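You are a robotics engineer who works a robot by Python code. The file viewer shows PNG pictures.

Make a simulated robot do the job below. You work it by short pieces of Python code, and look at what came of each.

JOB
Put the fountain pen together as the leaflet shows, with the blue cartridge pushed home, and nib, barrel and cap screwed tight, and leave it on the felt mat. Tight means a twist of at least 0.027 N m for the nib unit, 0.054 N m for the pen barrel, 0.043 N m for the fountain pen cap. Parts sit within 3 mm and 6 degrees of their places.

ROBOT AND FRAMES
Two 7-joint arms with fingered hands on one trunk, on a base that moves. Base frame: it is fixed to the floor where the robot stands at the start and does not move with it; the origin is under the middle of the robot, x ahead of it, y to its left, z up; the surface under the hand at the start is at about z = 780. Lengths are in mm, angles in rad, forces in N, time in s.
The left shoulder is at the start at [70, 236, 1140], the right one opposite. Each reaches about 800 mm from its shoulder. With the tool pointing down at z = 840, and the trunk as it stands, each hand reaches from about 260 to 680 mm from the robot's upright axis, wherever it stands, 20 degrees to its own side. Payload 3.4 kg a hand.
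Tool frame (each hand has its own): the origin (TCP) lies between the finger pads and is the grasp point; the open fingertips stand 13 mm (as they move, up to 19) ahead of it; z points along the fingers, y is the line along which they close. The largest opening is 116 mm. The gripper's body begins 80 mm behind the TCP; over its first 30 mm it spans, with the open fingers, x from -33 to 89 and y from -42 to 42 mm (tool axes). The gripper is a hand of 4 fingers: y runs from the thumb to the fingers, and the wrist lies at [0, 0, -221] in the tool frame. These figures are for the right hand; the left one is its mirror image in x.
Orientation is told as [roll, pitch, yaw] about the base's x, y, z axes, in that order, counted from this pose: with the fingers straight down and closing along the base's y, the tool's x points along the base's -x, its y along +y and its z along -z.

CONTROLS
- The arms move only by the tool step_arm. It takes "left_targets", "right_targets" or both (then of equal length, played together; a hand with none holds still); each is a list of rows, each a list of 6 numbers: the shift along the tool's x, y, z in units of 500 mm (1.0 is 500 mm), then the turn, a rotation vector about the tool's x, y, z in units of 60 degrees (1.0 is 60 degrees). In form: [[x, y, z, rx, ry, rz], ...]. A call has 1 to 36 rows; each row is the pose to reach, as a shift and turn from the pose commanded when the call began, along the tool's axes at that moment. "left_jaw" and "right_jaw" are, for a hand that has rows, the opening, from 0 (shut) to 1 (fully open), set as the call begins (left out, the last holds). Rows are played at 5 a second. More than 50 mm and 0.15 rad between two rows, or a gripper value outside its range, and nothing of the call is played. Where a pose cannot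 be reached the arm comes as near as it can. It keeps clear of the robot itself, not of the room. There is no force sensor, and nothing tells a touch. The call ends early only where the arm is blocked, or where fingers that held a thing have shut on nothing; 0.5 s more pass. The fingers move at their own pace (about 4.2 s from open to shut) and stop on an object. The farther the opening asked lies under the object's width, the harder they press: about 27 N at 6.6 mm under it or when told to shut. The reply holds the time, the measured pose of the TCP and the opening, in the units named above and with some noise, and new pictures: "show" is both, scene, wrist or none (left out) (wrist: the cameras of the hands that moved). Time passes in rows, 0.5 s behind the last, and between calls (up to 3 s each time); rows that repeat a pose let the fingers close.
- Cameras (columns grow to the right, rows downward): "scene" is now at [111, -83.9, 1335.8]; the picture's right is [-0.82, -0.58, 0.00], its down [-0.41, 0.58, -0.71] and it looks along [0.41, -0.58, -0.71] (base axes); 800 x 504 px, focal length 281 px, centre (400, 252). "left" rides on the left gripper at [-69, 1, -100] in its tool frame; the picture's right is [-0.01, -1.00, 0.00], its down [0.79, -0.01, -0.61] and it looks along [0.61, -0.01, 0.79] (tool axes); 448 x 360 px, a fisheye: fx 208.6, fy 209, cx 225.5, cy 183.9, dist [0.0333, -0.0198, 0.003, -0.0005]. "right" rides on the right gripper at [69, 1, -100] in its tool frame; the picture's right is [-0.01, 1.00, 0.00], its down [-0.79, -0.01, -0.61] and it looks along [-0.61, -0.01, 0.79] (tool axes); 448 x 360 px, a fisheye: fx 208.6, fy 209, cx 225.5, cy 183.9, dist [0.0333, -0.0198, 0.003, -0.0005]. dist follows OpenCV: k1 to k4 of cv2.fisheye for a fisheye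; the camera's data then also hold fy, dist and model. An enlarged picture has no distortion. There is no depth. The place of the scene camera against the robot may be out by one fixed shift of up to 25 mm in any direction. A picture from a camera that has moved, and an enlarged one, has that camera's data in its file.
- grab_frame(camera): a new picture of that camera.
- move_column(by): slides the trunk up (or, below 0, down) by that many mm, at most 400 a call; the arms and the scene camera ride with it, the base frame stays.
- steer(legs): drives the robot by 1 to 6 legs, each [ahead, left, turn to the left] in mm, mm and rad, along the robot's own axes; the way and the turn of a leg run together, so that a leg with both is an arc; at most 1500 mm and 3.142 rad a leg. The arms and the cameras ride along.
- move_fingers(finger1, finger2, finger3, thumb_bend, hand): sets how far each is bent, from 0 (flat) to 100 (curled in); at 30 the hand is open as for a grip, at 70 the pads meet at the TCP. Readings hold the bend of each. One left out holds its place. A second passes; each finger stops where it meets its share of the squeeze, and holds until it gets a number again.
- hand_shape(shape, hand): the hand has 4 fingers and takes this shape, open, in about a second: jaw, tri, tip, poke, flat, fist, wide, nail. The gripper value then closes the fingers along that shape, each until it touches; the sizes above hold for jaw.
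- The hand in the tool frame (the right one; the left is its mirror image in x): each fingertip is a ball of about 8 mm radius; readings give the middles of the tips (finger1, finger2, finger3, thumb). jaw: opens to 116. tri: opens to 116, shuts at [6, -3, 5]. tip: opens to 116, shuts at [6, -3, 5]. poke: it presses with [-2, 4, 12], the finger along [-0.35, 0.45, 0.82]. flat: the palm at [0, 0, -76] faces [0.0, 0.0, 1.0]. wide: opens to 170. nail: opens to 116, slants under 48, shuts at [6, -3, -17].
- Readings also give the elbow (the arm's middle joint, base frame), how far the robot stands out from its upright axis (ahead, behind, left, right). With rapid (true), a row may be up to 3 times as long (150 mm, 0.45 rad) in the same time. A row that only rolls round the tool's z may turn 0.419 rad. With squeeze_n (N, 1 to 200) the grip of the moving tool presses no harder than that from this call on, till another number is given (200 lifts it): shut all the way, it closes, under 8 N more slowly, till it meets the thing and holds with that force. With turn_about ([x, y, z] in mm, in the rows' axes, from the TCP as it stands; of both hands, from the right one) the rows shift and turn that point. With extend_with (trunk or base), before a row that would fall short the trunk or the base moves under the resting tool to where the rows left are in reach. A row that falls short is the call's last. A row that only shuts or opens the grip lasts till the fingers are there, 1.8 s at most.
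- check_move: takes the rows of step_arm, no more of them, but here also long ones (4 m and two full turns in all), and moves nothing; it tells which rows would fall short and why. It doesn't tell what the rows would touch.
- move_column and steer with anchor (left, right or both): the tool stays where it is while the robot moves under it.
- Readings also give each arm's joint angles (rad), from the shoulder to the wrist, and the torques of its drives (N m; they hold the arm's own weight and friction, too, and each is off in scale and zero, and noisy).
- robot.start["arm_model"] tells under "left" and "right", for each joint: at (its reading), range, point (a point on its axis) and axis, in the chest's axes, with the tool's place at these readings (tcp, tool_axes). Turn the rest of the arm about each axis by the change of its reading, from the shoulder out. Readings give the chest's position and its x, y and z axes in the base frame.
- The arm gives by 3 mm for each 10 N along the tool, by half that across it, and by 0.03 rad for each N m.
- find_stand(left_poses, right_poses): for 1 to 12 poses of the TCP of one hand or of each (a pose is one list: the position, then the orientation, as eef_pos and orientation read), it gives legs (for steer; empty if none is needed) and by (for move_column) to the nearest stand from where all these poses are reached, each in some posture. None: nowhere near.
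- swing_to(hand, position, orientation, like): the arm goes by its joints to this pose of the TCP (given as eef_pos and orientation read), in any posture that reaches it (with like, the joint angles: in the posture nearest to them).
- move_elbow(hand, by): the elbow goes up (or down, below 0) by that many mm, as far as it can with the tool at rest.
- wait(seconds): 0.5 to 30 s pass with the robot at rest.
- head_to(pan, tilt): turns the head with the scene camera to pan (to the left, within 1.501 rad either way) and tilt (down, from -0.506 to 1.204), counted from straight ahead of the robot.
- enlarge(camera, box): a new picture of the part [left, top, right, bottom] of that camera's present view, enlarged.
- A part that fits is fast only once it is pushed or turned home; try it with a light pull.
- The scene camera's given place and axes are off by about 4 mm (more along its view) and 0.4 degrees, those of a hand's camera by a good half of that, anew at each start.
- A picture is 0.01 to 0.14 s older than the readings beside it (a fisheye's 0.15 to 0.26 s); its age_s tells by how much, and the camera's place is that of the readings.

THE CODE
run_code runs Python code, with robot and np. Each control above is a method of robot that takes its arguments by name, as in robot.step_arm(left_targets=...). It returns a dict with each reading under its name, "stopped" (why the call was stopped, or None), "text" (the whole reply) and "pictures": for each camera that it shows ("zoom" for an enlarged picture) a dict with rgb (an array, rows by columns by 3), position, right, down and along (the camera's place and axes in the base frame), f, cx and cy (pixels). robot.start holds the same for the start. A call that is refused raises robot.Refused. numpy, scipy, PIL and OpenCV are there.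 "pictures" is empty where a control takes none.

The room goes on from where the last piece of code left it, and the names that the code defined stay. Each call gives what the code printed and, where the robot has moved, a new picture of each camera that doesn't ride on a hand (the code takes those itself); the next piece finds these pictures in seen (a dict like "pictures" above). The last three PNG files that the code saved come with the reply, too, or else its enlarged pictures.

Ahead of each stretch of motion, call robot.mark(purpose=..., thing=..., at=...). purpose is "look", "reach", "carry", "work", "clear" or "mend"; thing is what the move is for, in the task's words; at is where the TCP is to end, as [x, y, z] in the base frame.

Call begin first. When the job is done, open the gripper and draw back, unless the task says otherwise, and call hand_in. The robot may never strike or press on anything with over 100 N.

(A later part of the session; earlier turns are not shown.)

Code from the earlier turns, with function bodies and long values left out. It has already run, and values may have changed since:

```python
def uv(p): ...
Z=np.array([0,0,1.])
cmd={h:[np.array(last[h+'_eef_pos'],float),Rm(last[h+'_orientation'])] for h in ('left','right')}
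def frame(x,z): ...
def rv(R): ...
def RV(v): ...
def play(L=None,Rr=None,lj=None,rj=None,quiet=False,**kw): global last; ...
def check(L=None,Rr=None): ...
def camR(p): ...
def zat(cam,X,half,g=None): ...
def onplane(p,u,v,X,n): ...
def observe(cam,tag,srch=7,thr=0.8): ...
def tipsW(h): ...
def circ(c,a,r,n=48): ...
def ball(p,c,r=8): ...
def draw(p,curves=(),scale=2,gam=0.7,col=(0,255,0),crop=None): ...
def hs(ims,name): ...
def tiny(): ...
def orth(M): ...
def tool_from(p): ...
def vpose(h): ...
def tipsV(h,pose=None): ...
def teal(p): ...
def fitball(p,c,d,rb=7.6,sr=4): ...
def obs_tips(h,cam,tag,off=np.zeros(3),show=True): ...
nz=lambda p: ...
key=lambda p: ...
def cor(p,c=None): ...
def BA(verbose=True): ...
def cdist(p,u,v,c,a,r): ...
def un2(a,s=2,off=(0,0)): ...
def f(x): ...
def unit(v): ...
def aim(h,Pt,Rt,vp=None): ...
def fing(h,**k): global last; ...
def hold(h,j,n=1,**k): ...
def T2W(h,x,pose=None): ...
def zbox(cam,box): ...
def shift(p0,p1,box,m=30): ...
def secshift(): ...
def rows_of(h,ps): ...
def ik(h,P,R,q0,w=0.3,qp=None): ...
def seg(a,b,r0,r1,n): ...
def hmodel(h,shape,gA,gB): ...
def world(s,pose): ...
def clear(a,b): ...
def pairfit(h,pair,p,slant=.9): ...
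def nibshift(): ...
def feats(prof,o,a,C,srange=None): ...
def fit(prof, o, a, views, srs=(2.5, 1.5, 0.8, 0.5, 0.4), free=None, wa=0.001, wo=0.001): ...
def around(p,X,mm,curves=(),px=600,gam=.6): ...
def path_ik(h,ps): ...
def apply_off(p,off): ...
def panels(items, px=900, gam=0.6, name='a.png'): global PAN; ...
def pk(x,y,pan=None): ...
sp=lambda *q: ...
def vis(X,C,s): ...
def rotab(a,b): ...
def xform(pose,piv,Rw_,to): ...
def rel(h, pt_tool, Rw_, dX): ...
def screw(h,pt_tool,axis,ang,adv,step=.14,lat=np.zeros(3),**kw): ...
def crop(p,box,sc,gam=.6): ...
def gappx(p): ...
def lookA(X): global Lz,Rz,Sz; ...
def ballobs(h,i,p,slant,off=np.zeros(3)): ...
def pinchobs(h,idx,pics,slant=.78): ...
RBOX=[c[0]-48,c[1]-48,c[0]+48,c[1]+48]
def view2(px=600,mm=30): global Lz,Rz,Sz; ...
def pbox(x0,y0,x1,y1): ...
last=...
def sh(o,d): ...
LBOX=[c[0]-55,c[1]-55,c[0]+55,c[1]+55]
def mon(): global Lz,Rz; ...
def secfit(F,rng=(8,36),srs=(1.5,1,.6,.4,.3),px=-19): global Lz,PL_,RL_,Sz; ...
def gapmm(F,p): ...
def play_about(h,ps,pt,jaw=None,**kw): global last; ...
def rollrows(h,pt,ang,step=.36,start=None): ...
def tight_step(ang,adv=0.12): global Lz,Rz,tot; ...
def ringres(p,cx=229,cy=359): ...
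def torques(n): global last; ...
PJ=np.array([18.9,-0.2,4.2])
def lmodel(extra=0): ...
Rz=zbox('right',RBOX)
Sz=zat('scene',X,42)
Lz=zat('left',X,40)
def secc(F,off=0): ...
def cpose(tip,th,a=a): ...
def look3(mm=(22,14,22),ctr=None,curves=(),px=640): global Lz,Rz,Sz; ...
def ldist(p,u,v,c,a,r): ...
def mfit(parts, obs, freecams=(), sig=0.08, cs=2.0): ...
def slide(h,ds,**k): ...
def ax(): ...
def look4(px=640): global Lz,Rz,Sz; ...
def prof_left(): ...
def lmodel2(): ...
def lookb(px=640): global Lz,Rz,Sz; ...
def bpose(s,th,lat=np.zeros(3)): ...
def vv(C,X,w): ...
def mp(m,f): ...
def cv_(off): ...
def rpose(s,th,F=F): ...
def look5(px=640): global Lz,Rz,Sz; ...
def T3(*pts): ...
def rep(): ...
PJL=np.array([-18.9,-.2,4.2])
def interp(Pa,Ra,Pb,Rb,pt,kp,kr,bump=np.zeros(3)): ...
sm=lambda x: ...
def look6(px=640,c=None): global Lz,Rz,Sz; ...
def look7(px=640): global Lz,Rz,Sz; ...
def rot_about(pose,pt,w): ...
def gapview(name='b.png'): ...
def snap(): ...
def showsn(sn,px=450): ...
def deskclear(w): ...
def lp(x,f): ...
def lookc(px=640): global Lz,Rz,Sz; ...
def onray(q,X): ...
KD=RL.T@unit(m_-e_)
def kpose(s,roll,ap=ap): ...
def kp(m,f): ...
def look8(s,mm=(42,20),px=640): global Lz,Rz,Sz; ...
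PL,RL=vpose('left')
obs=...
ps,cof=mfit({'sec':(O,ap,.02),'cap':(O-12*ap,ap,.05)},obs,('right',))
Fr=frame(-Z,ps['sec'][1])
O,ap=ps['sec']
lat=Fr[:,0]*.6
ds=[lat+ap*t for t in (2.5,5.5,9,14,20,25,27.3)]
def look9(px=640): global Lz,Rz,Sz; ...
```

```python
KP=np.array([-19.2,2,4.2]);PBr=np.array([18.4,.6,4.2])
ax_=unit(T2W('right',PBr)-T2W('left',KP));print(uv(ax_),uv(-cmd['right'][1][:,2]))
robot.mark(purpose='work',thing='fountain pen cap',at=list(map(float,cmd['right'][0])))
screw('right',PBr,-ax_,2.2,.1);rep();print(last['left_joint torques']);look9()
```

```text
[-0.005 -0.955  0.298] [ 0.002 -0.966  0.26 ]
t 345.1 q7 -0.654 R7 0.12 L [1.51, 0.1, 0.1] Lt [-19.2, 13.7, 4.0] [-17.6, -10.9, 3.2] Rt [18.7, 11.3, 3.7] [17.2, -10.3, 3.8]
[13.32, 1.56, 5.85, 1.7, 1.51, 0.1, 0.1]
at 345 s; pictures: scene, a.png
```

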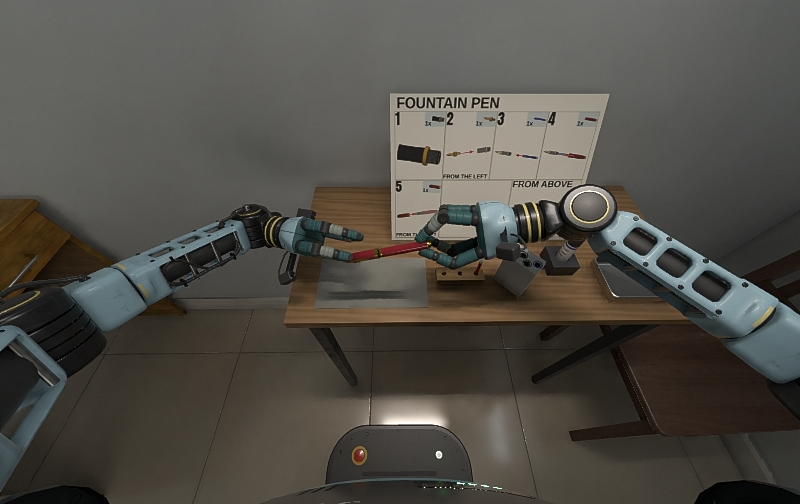

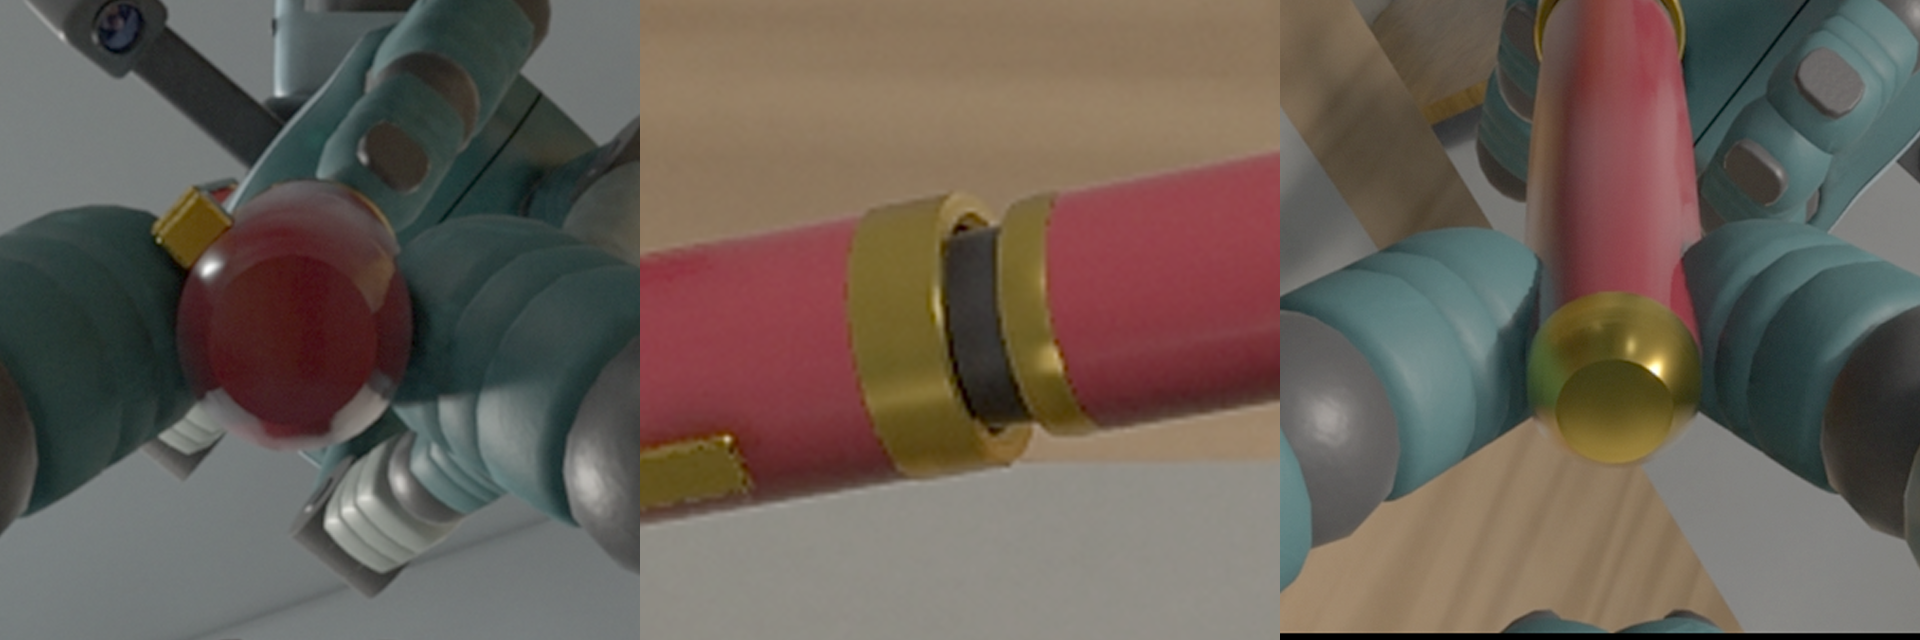

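```python
screw('right',PBr,-ax_,3.6,-.3);rep();print(last['left_joint torques']);look9()
Lf=zbox('scene',[440,170,573,254]);crop(Lf,(0,0,800,504),2,.8).save('b.png')
```

```text
t 350.8 q7 2.698 R7 0.05 L [1.28, 0.28, 0.06] Lt [-18.5, 14.0, 3.3] [-20.0, -11.0, 3.0] Rt [18.7, 11.3, 3.7] [17.2, -10.3, 3.8]
[12.6, 2.58, 5.77, 1.58, 1.28, 0.28, 0.06]
at 351 s; pictures: scene, a.png, b.png
```

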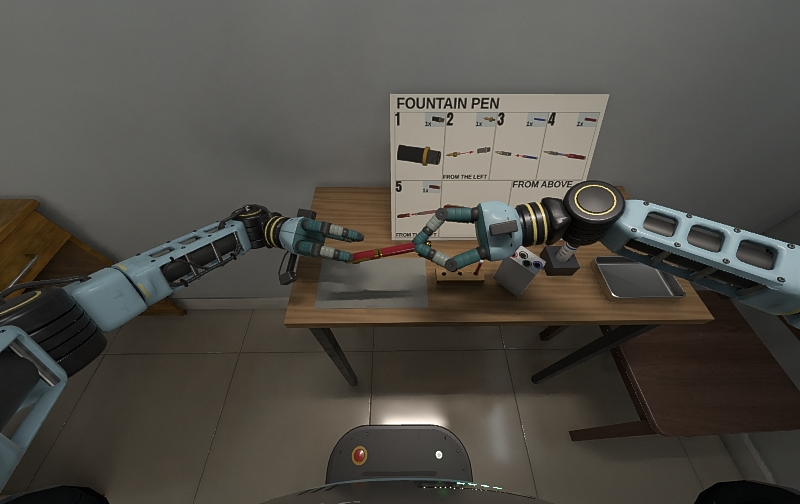

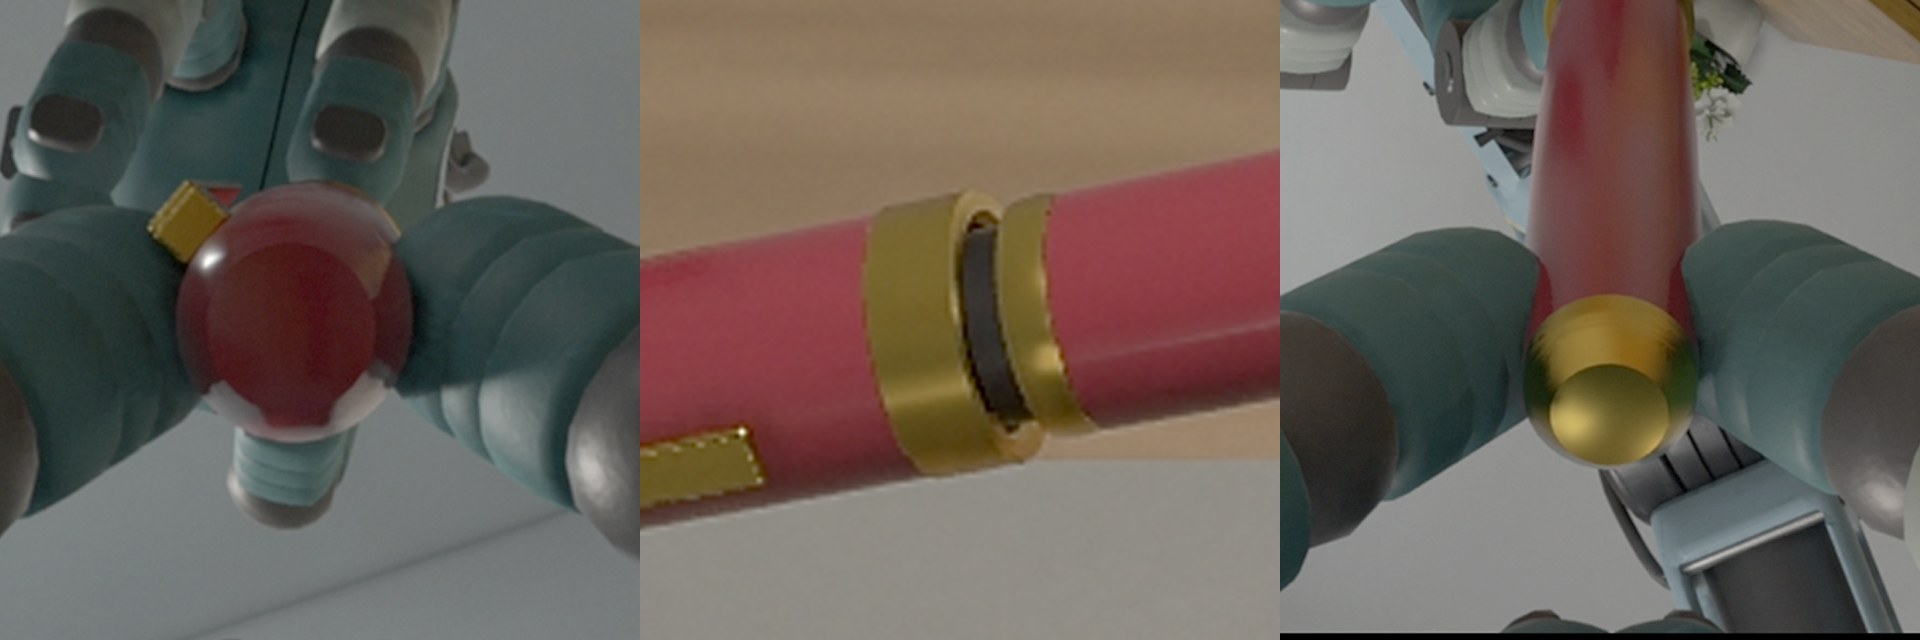

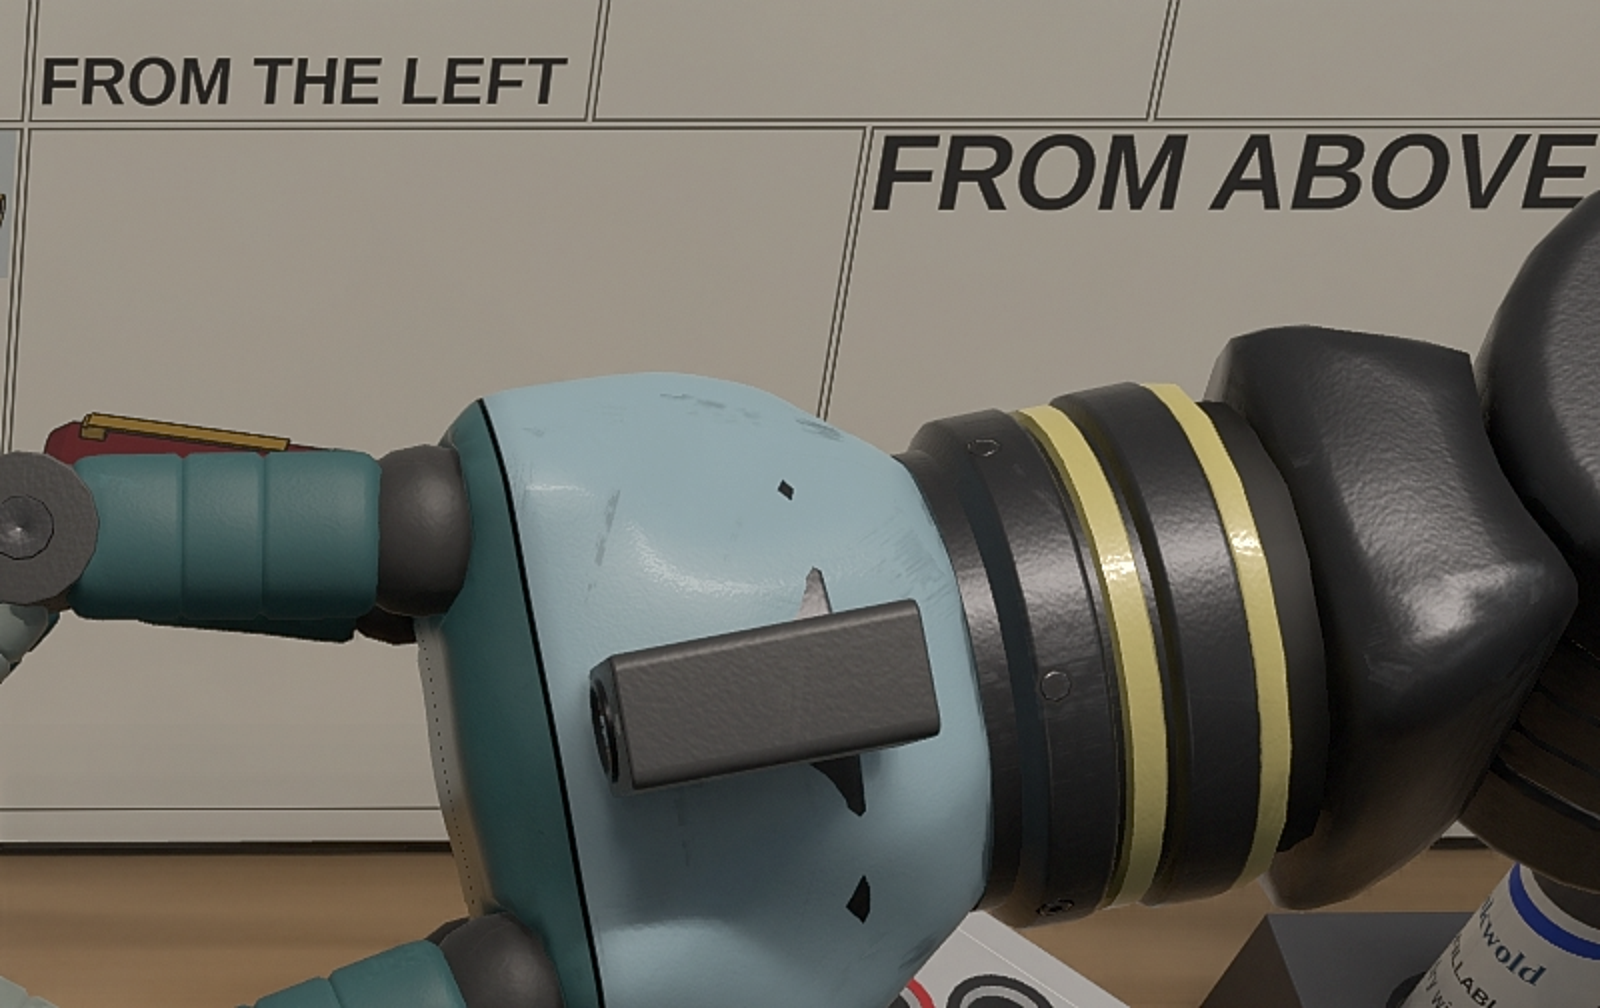

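```python
hold('right',36,quiet=True);rep();look7()
```

```text
t 352.2 q7 2.697 R7 0.01 L [1.21, 0.4, 0.05] Lt [-18.5, 14.0, 3.3] [-20.0, -11.0, 3.0] Rt [19.1, 25.2, 4.5] [18.3, -27.6, 5.1]
at 352 s; pictures: scene, a.png
```

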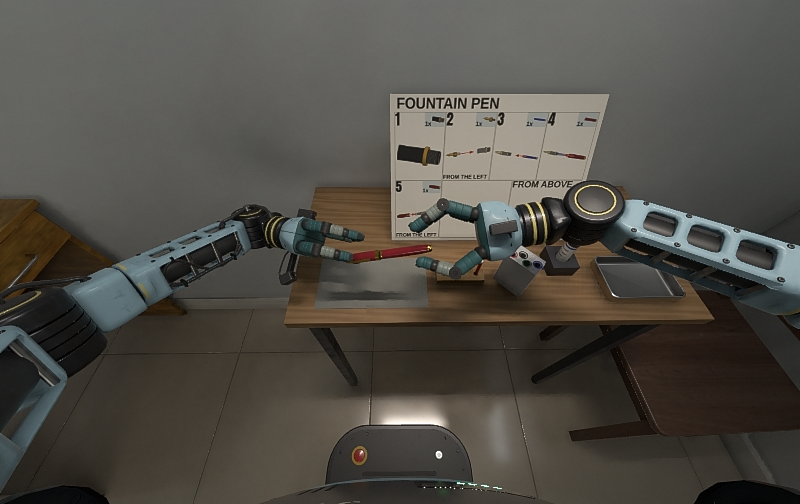

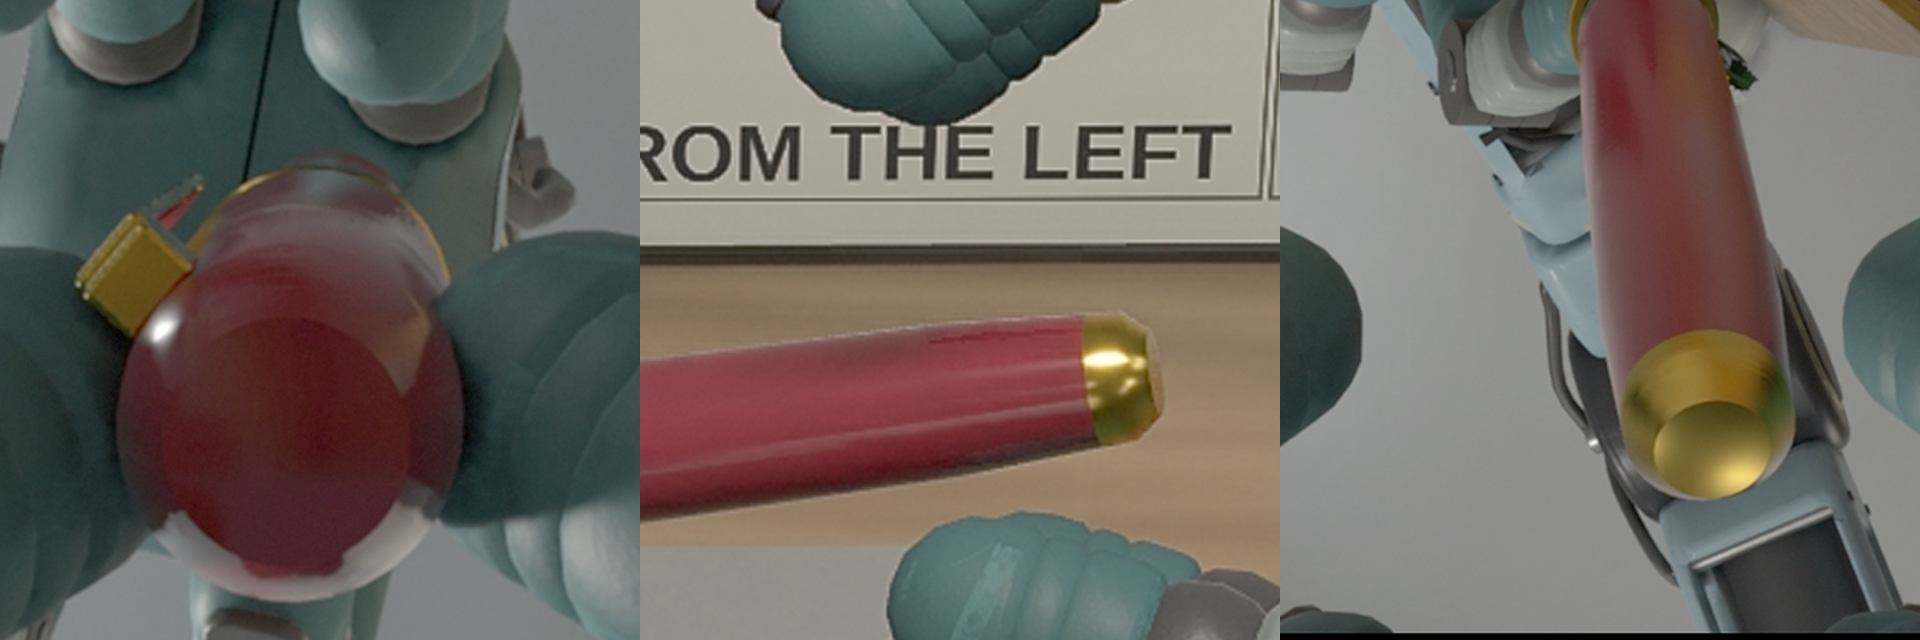

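```python
PR,RR=vpose('right');gb=T3((1093,379),(1707,410));X=gb-ax_*9.5;print(RR.T@(X-PR)-PBr)
lat=RR@np.array([-3.2,7.3,0]);ax2=unit(ax_*122+lat);Rw=rotab(-cmd['right'][1][:,2],ax2)
kk=np.r_[np.arange(1,41)/40.6,1,1];path=[rel('right',PBr,RV(ax2*5.8*k)@RV(rv(Rw)*k),lat*min(1,4*k)) for k in kk]
check(None,path[:36])
play(None,path,quiet=True);rep();look7()
```

```text
[ 552.106 -433.253  956.003] [0.08, 0.08]
[-0.872  6.976 -1.949]
every row is in reach
right fingertips at the last pose, as now bent (base frame): [[324.0, -590.0, 965.0], [345.0, -591.0, 997.0], [382.0, -617.0, 973.0], [362.0, -617.0, 942.0]]
t 361.4 q7 -2.655 R7 0.02 L [1.22, 0.33, 0.09] Lt [-18.5, 14.0, 3.3] [-18.2, -10.8, 2.9] Rt [19.1, 25.2, 4.5] [18.3, -27.6, 5.1]
at 361 s; pictures: scene, a.png
```

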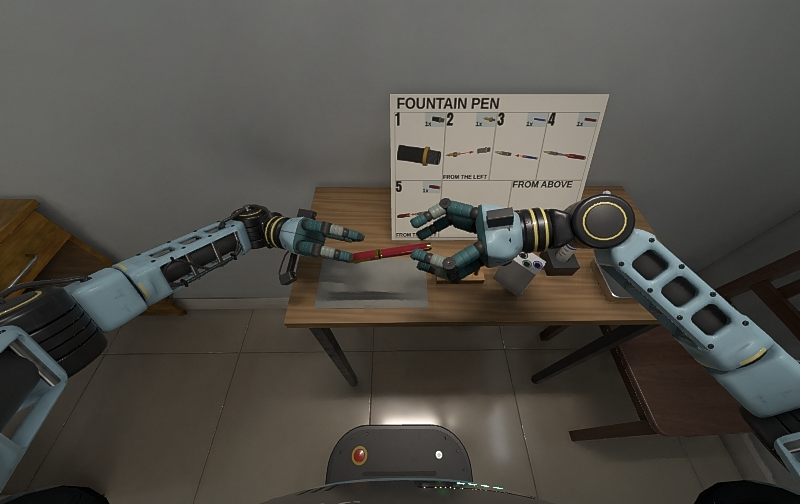

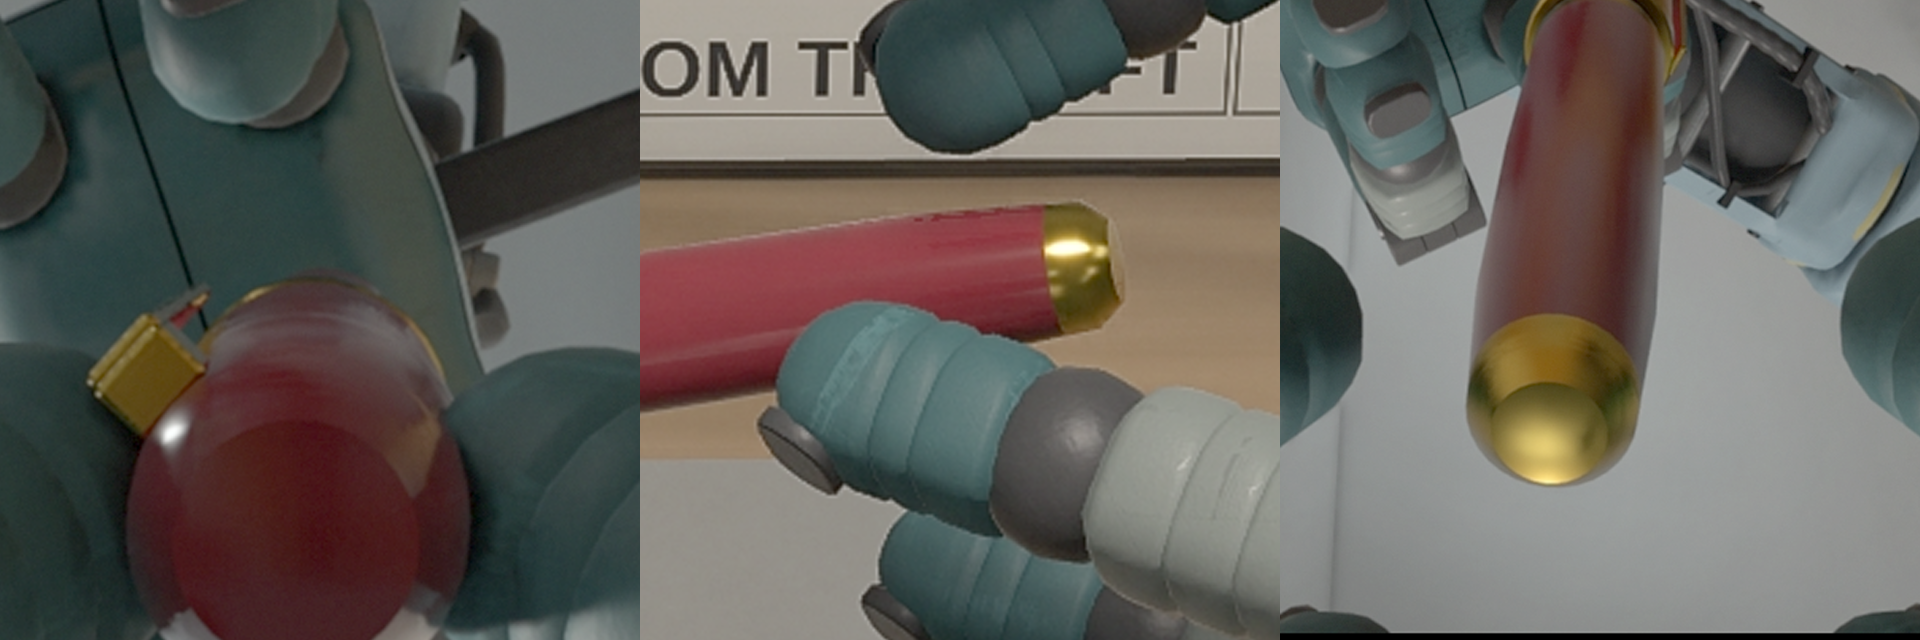

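```python
d=cmd['right'][1]@np.array([-2.2,-3.2,1.2])
slide('right',[d*.6,d,d,d],rj=23,quiet=True);look7()
```

```text
at 363 s; pictures: scene, a.png
```

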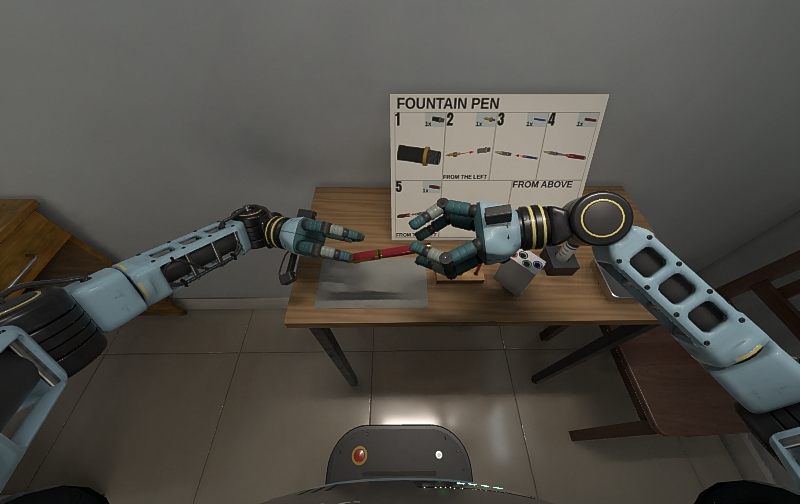

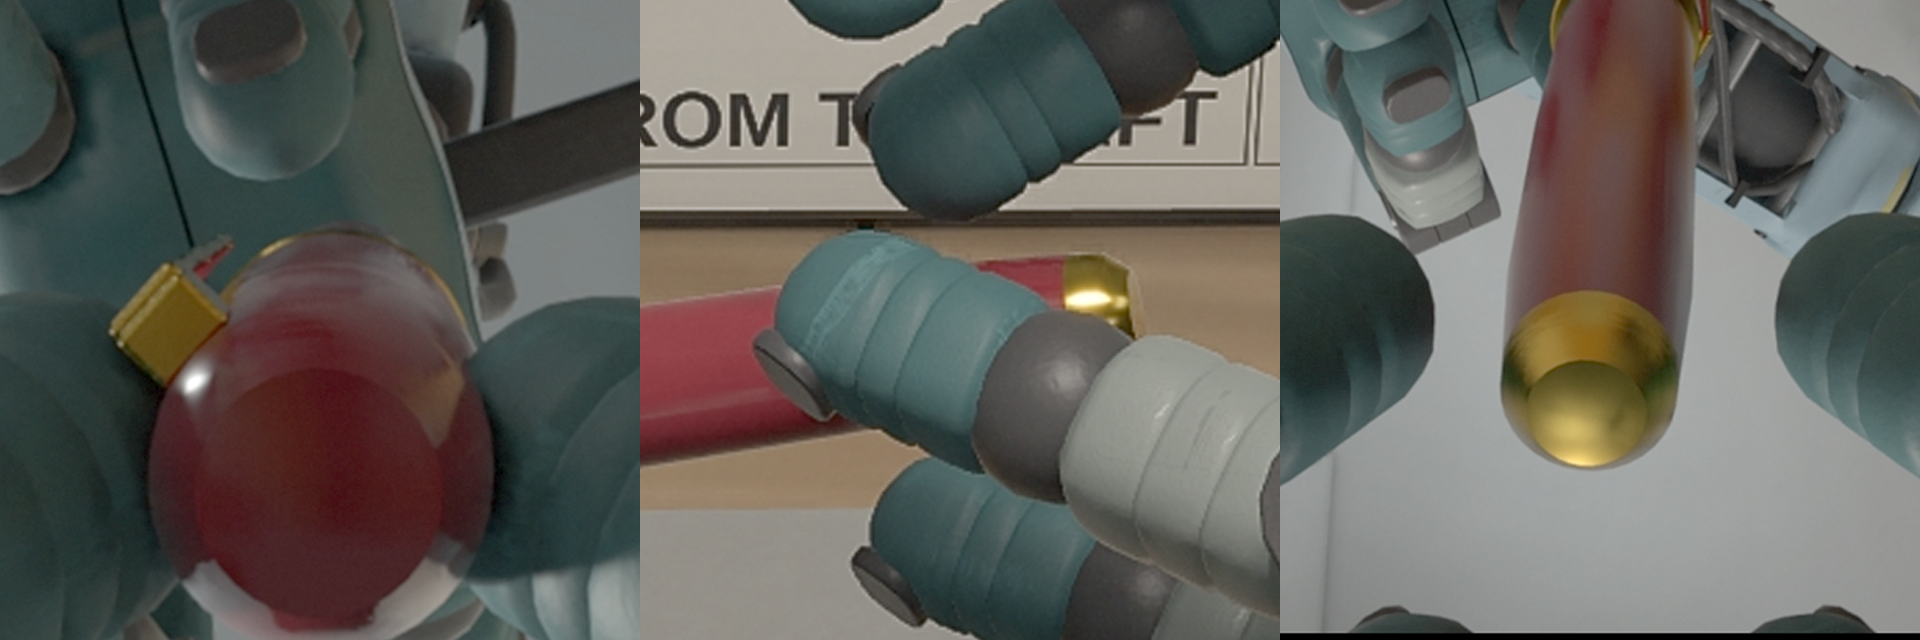

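```python
hold('right',0,quiet=True);rep()
ax_=unit(T2W('right',PBr)-T2W('left',KP));print(uv(ax_),uv(ax2))
robot.mark(purpose='work',thing='fountain pen cap',at=list(map(float,cmd['right'][0])))
kk=np.arange(1,23)/22
play([rel('left',KP,RV(ax_*1.15*k),np.zeros(3)) for k in kk],[rel('right',PBr,RV(-ax_*3.05*k),-ax_*1.3*k) for k in kk],quiet=True);rep();print(last['left_joint torques'],last['left_joint angles']);look9()
```

```text
t 364.3 q7 -2.642 R7 0.02 L [1.19, 0.4, 0.06] Lt [-18.5, 14.0, 3.3] [-18.2, -10.8, 2.9] Rt [19.5, 13.4, 4.5] [17.6, -10.2, 2.9]
[-0.045 -0.944  0.327] [-0.069 -0.956  0.285]
t 369.3 q7 0.243 R7 0.05 L [1.21, 0.23, -0.02] Lt [-18.5, 14.0, 3.3] [-18.9, -12.4, 4.1] Rt [19.2, 12.5, 3.0] [17.6, -10.2, 2.9]
[9.15, 4.09, 6.39, 1.77, 1.21, 0.23, -0.02] [0.607, 1.072, -1.023, 1.803, -0.353, 0.963, -0.288]
at 369 s; pictures: scene, a.png
```

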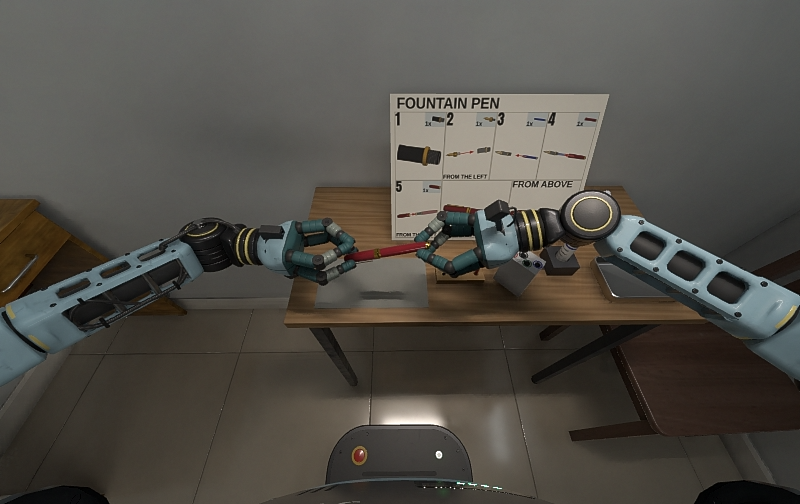

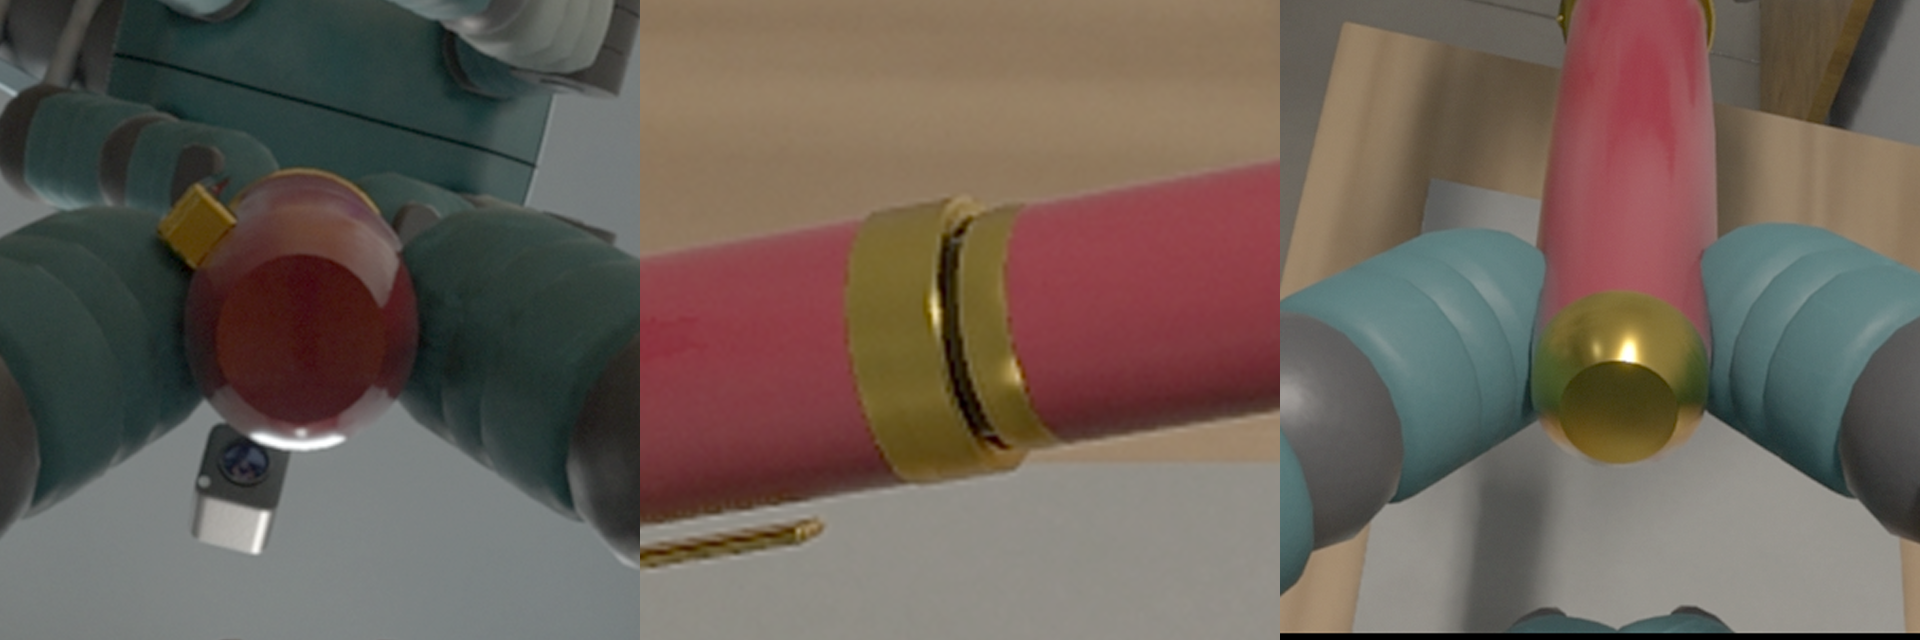

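```python
def snap2(): return (zbox('left',LBOX),T2W('left',PJL),18),(zbox('right',RBOX),T2W('right',PJ),18)
sn=[snap2()]
for i in range(4):
    screw('right',PBr,-ax_,.42,.12);rep();sn.append(snap2())
    if last['right_joint torques'][6]-last['left_joint torques'][6]>.14: break
showsn(sn,380);import shutil;shutil.copy('a.png','b.png');look9()
```

```text
t 370.4 q7 0.618 R7 0.12 L [1.15, 0.29, 0.03] Lt [-18.5, 14.0, 3.3] [-18.9, -12.4, 4.1] Rt [19.2, 12.5, 3.0] [17.6, -10.2, 2.9]
t 371.6 q7 1.002 R7 0.07 L [1.11, 0.25, 0.07] Lt [-18.5, 14.0, 3.3] [-18.9, -12.4, 4.1] Rt [19.2, 12.5, 3.0] [17.6, -10.2, 2.9]
t 372.8 q7 1.374 R7 0.06 L [1.12, 0.28, 0.03] Lt [-18.5, 14.0, 3.3] [-18.9, -12.4, 4.1] Rt [19.2, 12.5, 3.0] [17.6, -10.2, 2.9]
t 373.9 q7 1.766 R7 0.11 L [1.07, 0.37, 0.03] Lt [-18.5, 14.0, 3.3] [-18.9, -12.4, 4.1] Rt [19.2, 12.5, 3.0] [17.6, -10.2, 2.9]
at 374 s; pictures: scene, b.png, a.png
```

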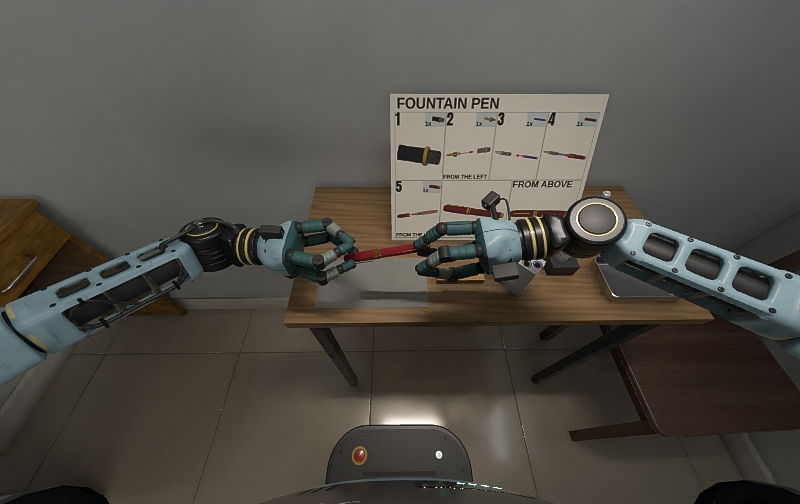

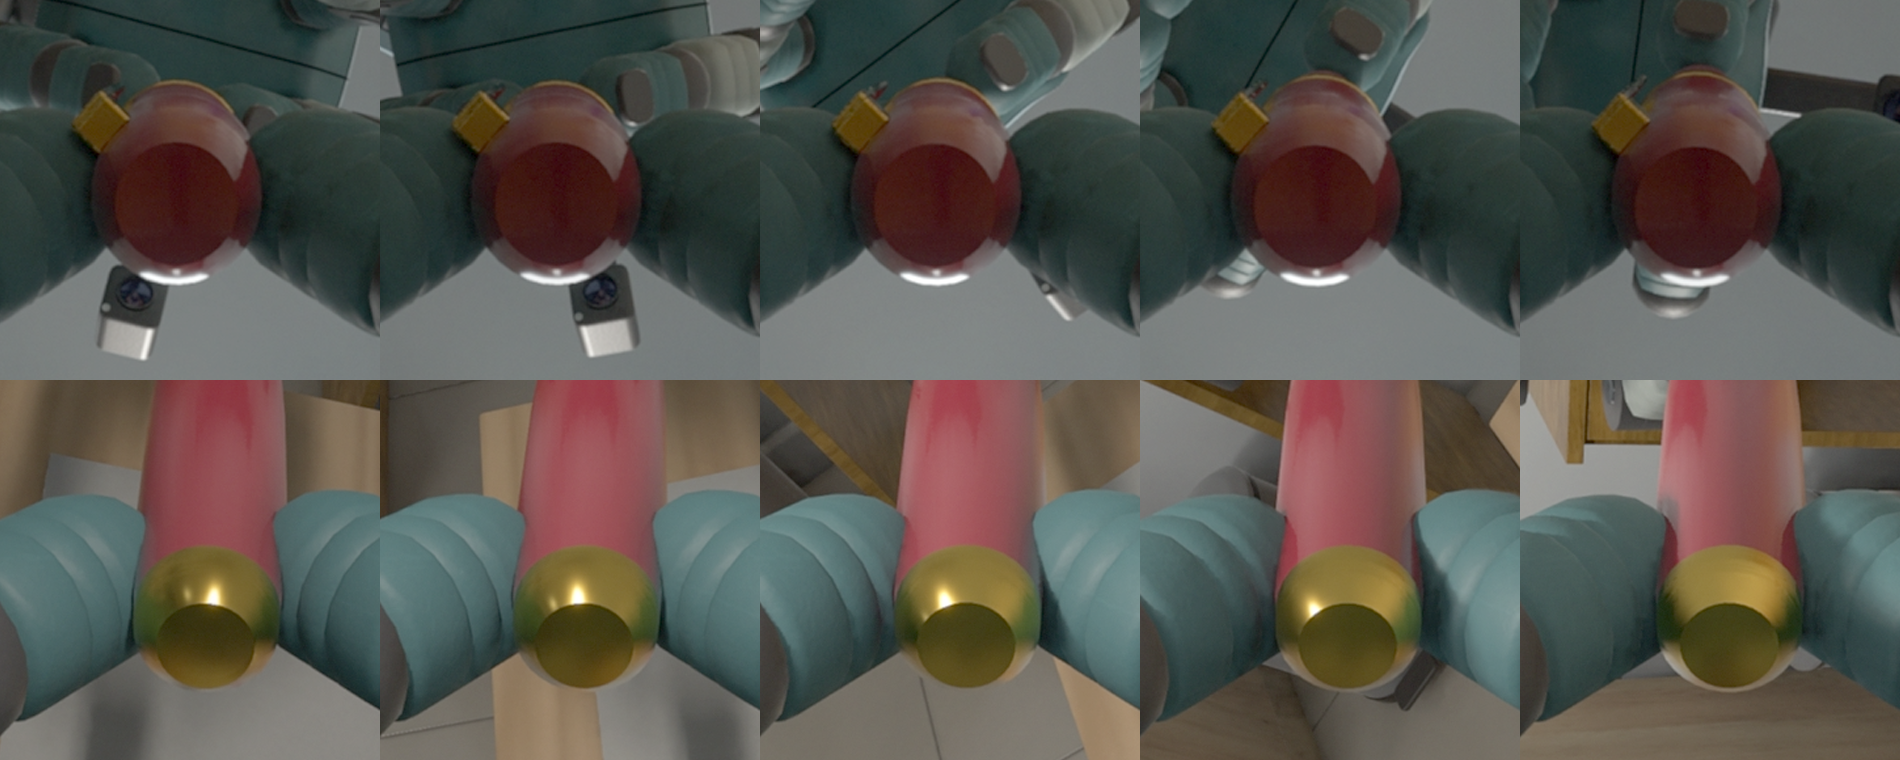

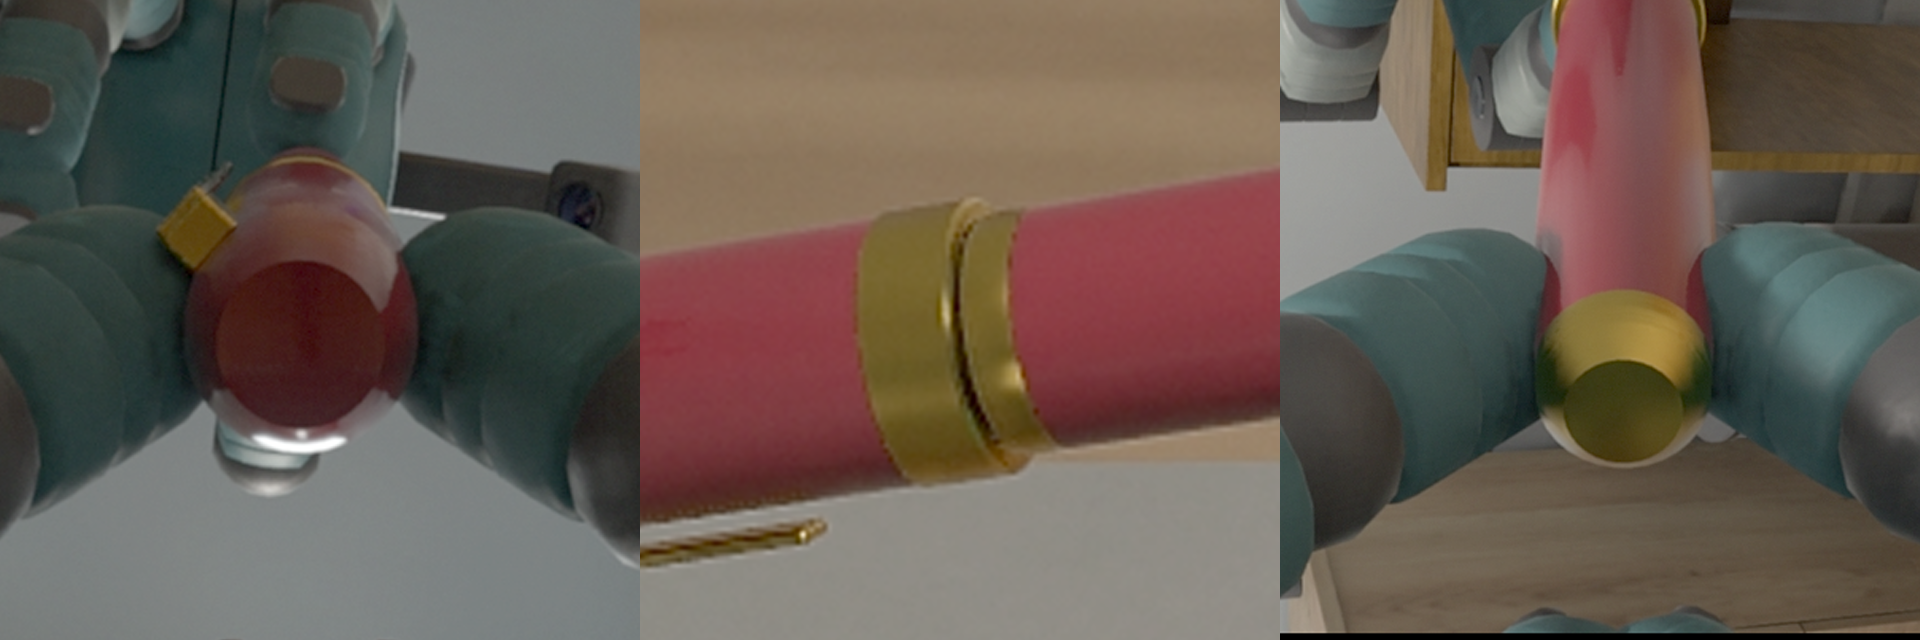

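```python
sn=[snap2()];dt=lambda:last['right_joint torques'][6]-last['left_joint torques'][6]
for h,pt,sg,an in (('right',PBr,-1,.56),('right',PBr,-1,.5),('left',KP,1,.42),('left',KP,1,.28)):
    screw(h,pt,sg*ax_,an,an*.3);rep();sn.append(snap2())
    if dt()>.16: break
showsn(sn,380);shutil.copy('a.png','b.png');look9()
```

```text
t 375.2 q7 2.274 R7 0.1 L [1.12, 0.39, 0.06] Lt [-18.5, 14.0, 3.3] [-18.9, -12.4, 4.1] Rt [19.2, 12.5, 3.0] [17.6, -10.2, 2.9]
t 376.6 q7 2.763 R7 0.12 L [1.12, 0.31, -0.01] Lt [-18.5, 14.0, 3.3] [-19.1, -10.8, 4.1] Rt [19.2, 12.5, 3.0] [18.1, -9.9, 3.8]
t 377.9 q7 2.761 R7 0.08 L [0.88, 0.62, 0.01] Lt [-18.5, 14.0, 3.3] [-18.5, -12.3, 4.1] Rt [19.1, 12.6, 3.0] [17.4, -11.0, 3.4]
!! stopped in row 2 (left hand): the held thing left the tool; the commanded pose is now the measured one 
t 379.3 q7 2.763 R7 0.1 L [0.8, 0.44, 0.09] Lt [-18.7, 8.2, 4.3] [-18.5, -5.7, 5.0] Rt [19.1, 12.6, 3.0] [19.2, -11.2, 4.3]
at 379 s; pictures: scene, b.png, a.png
```

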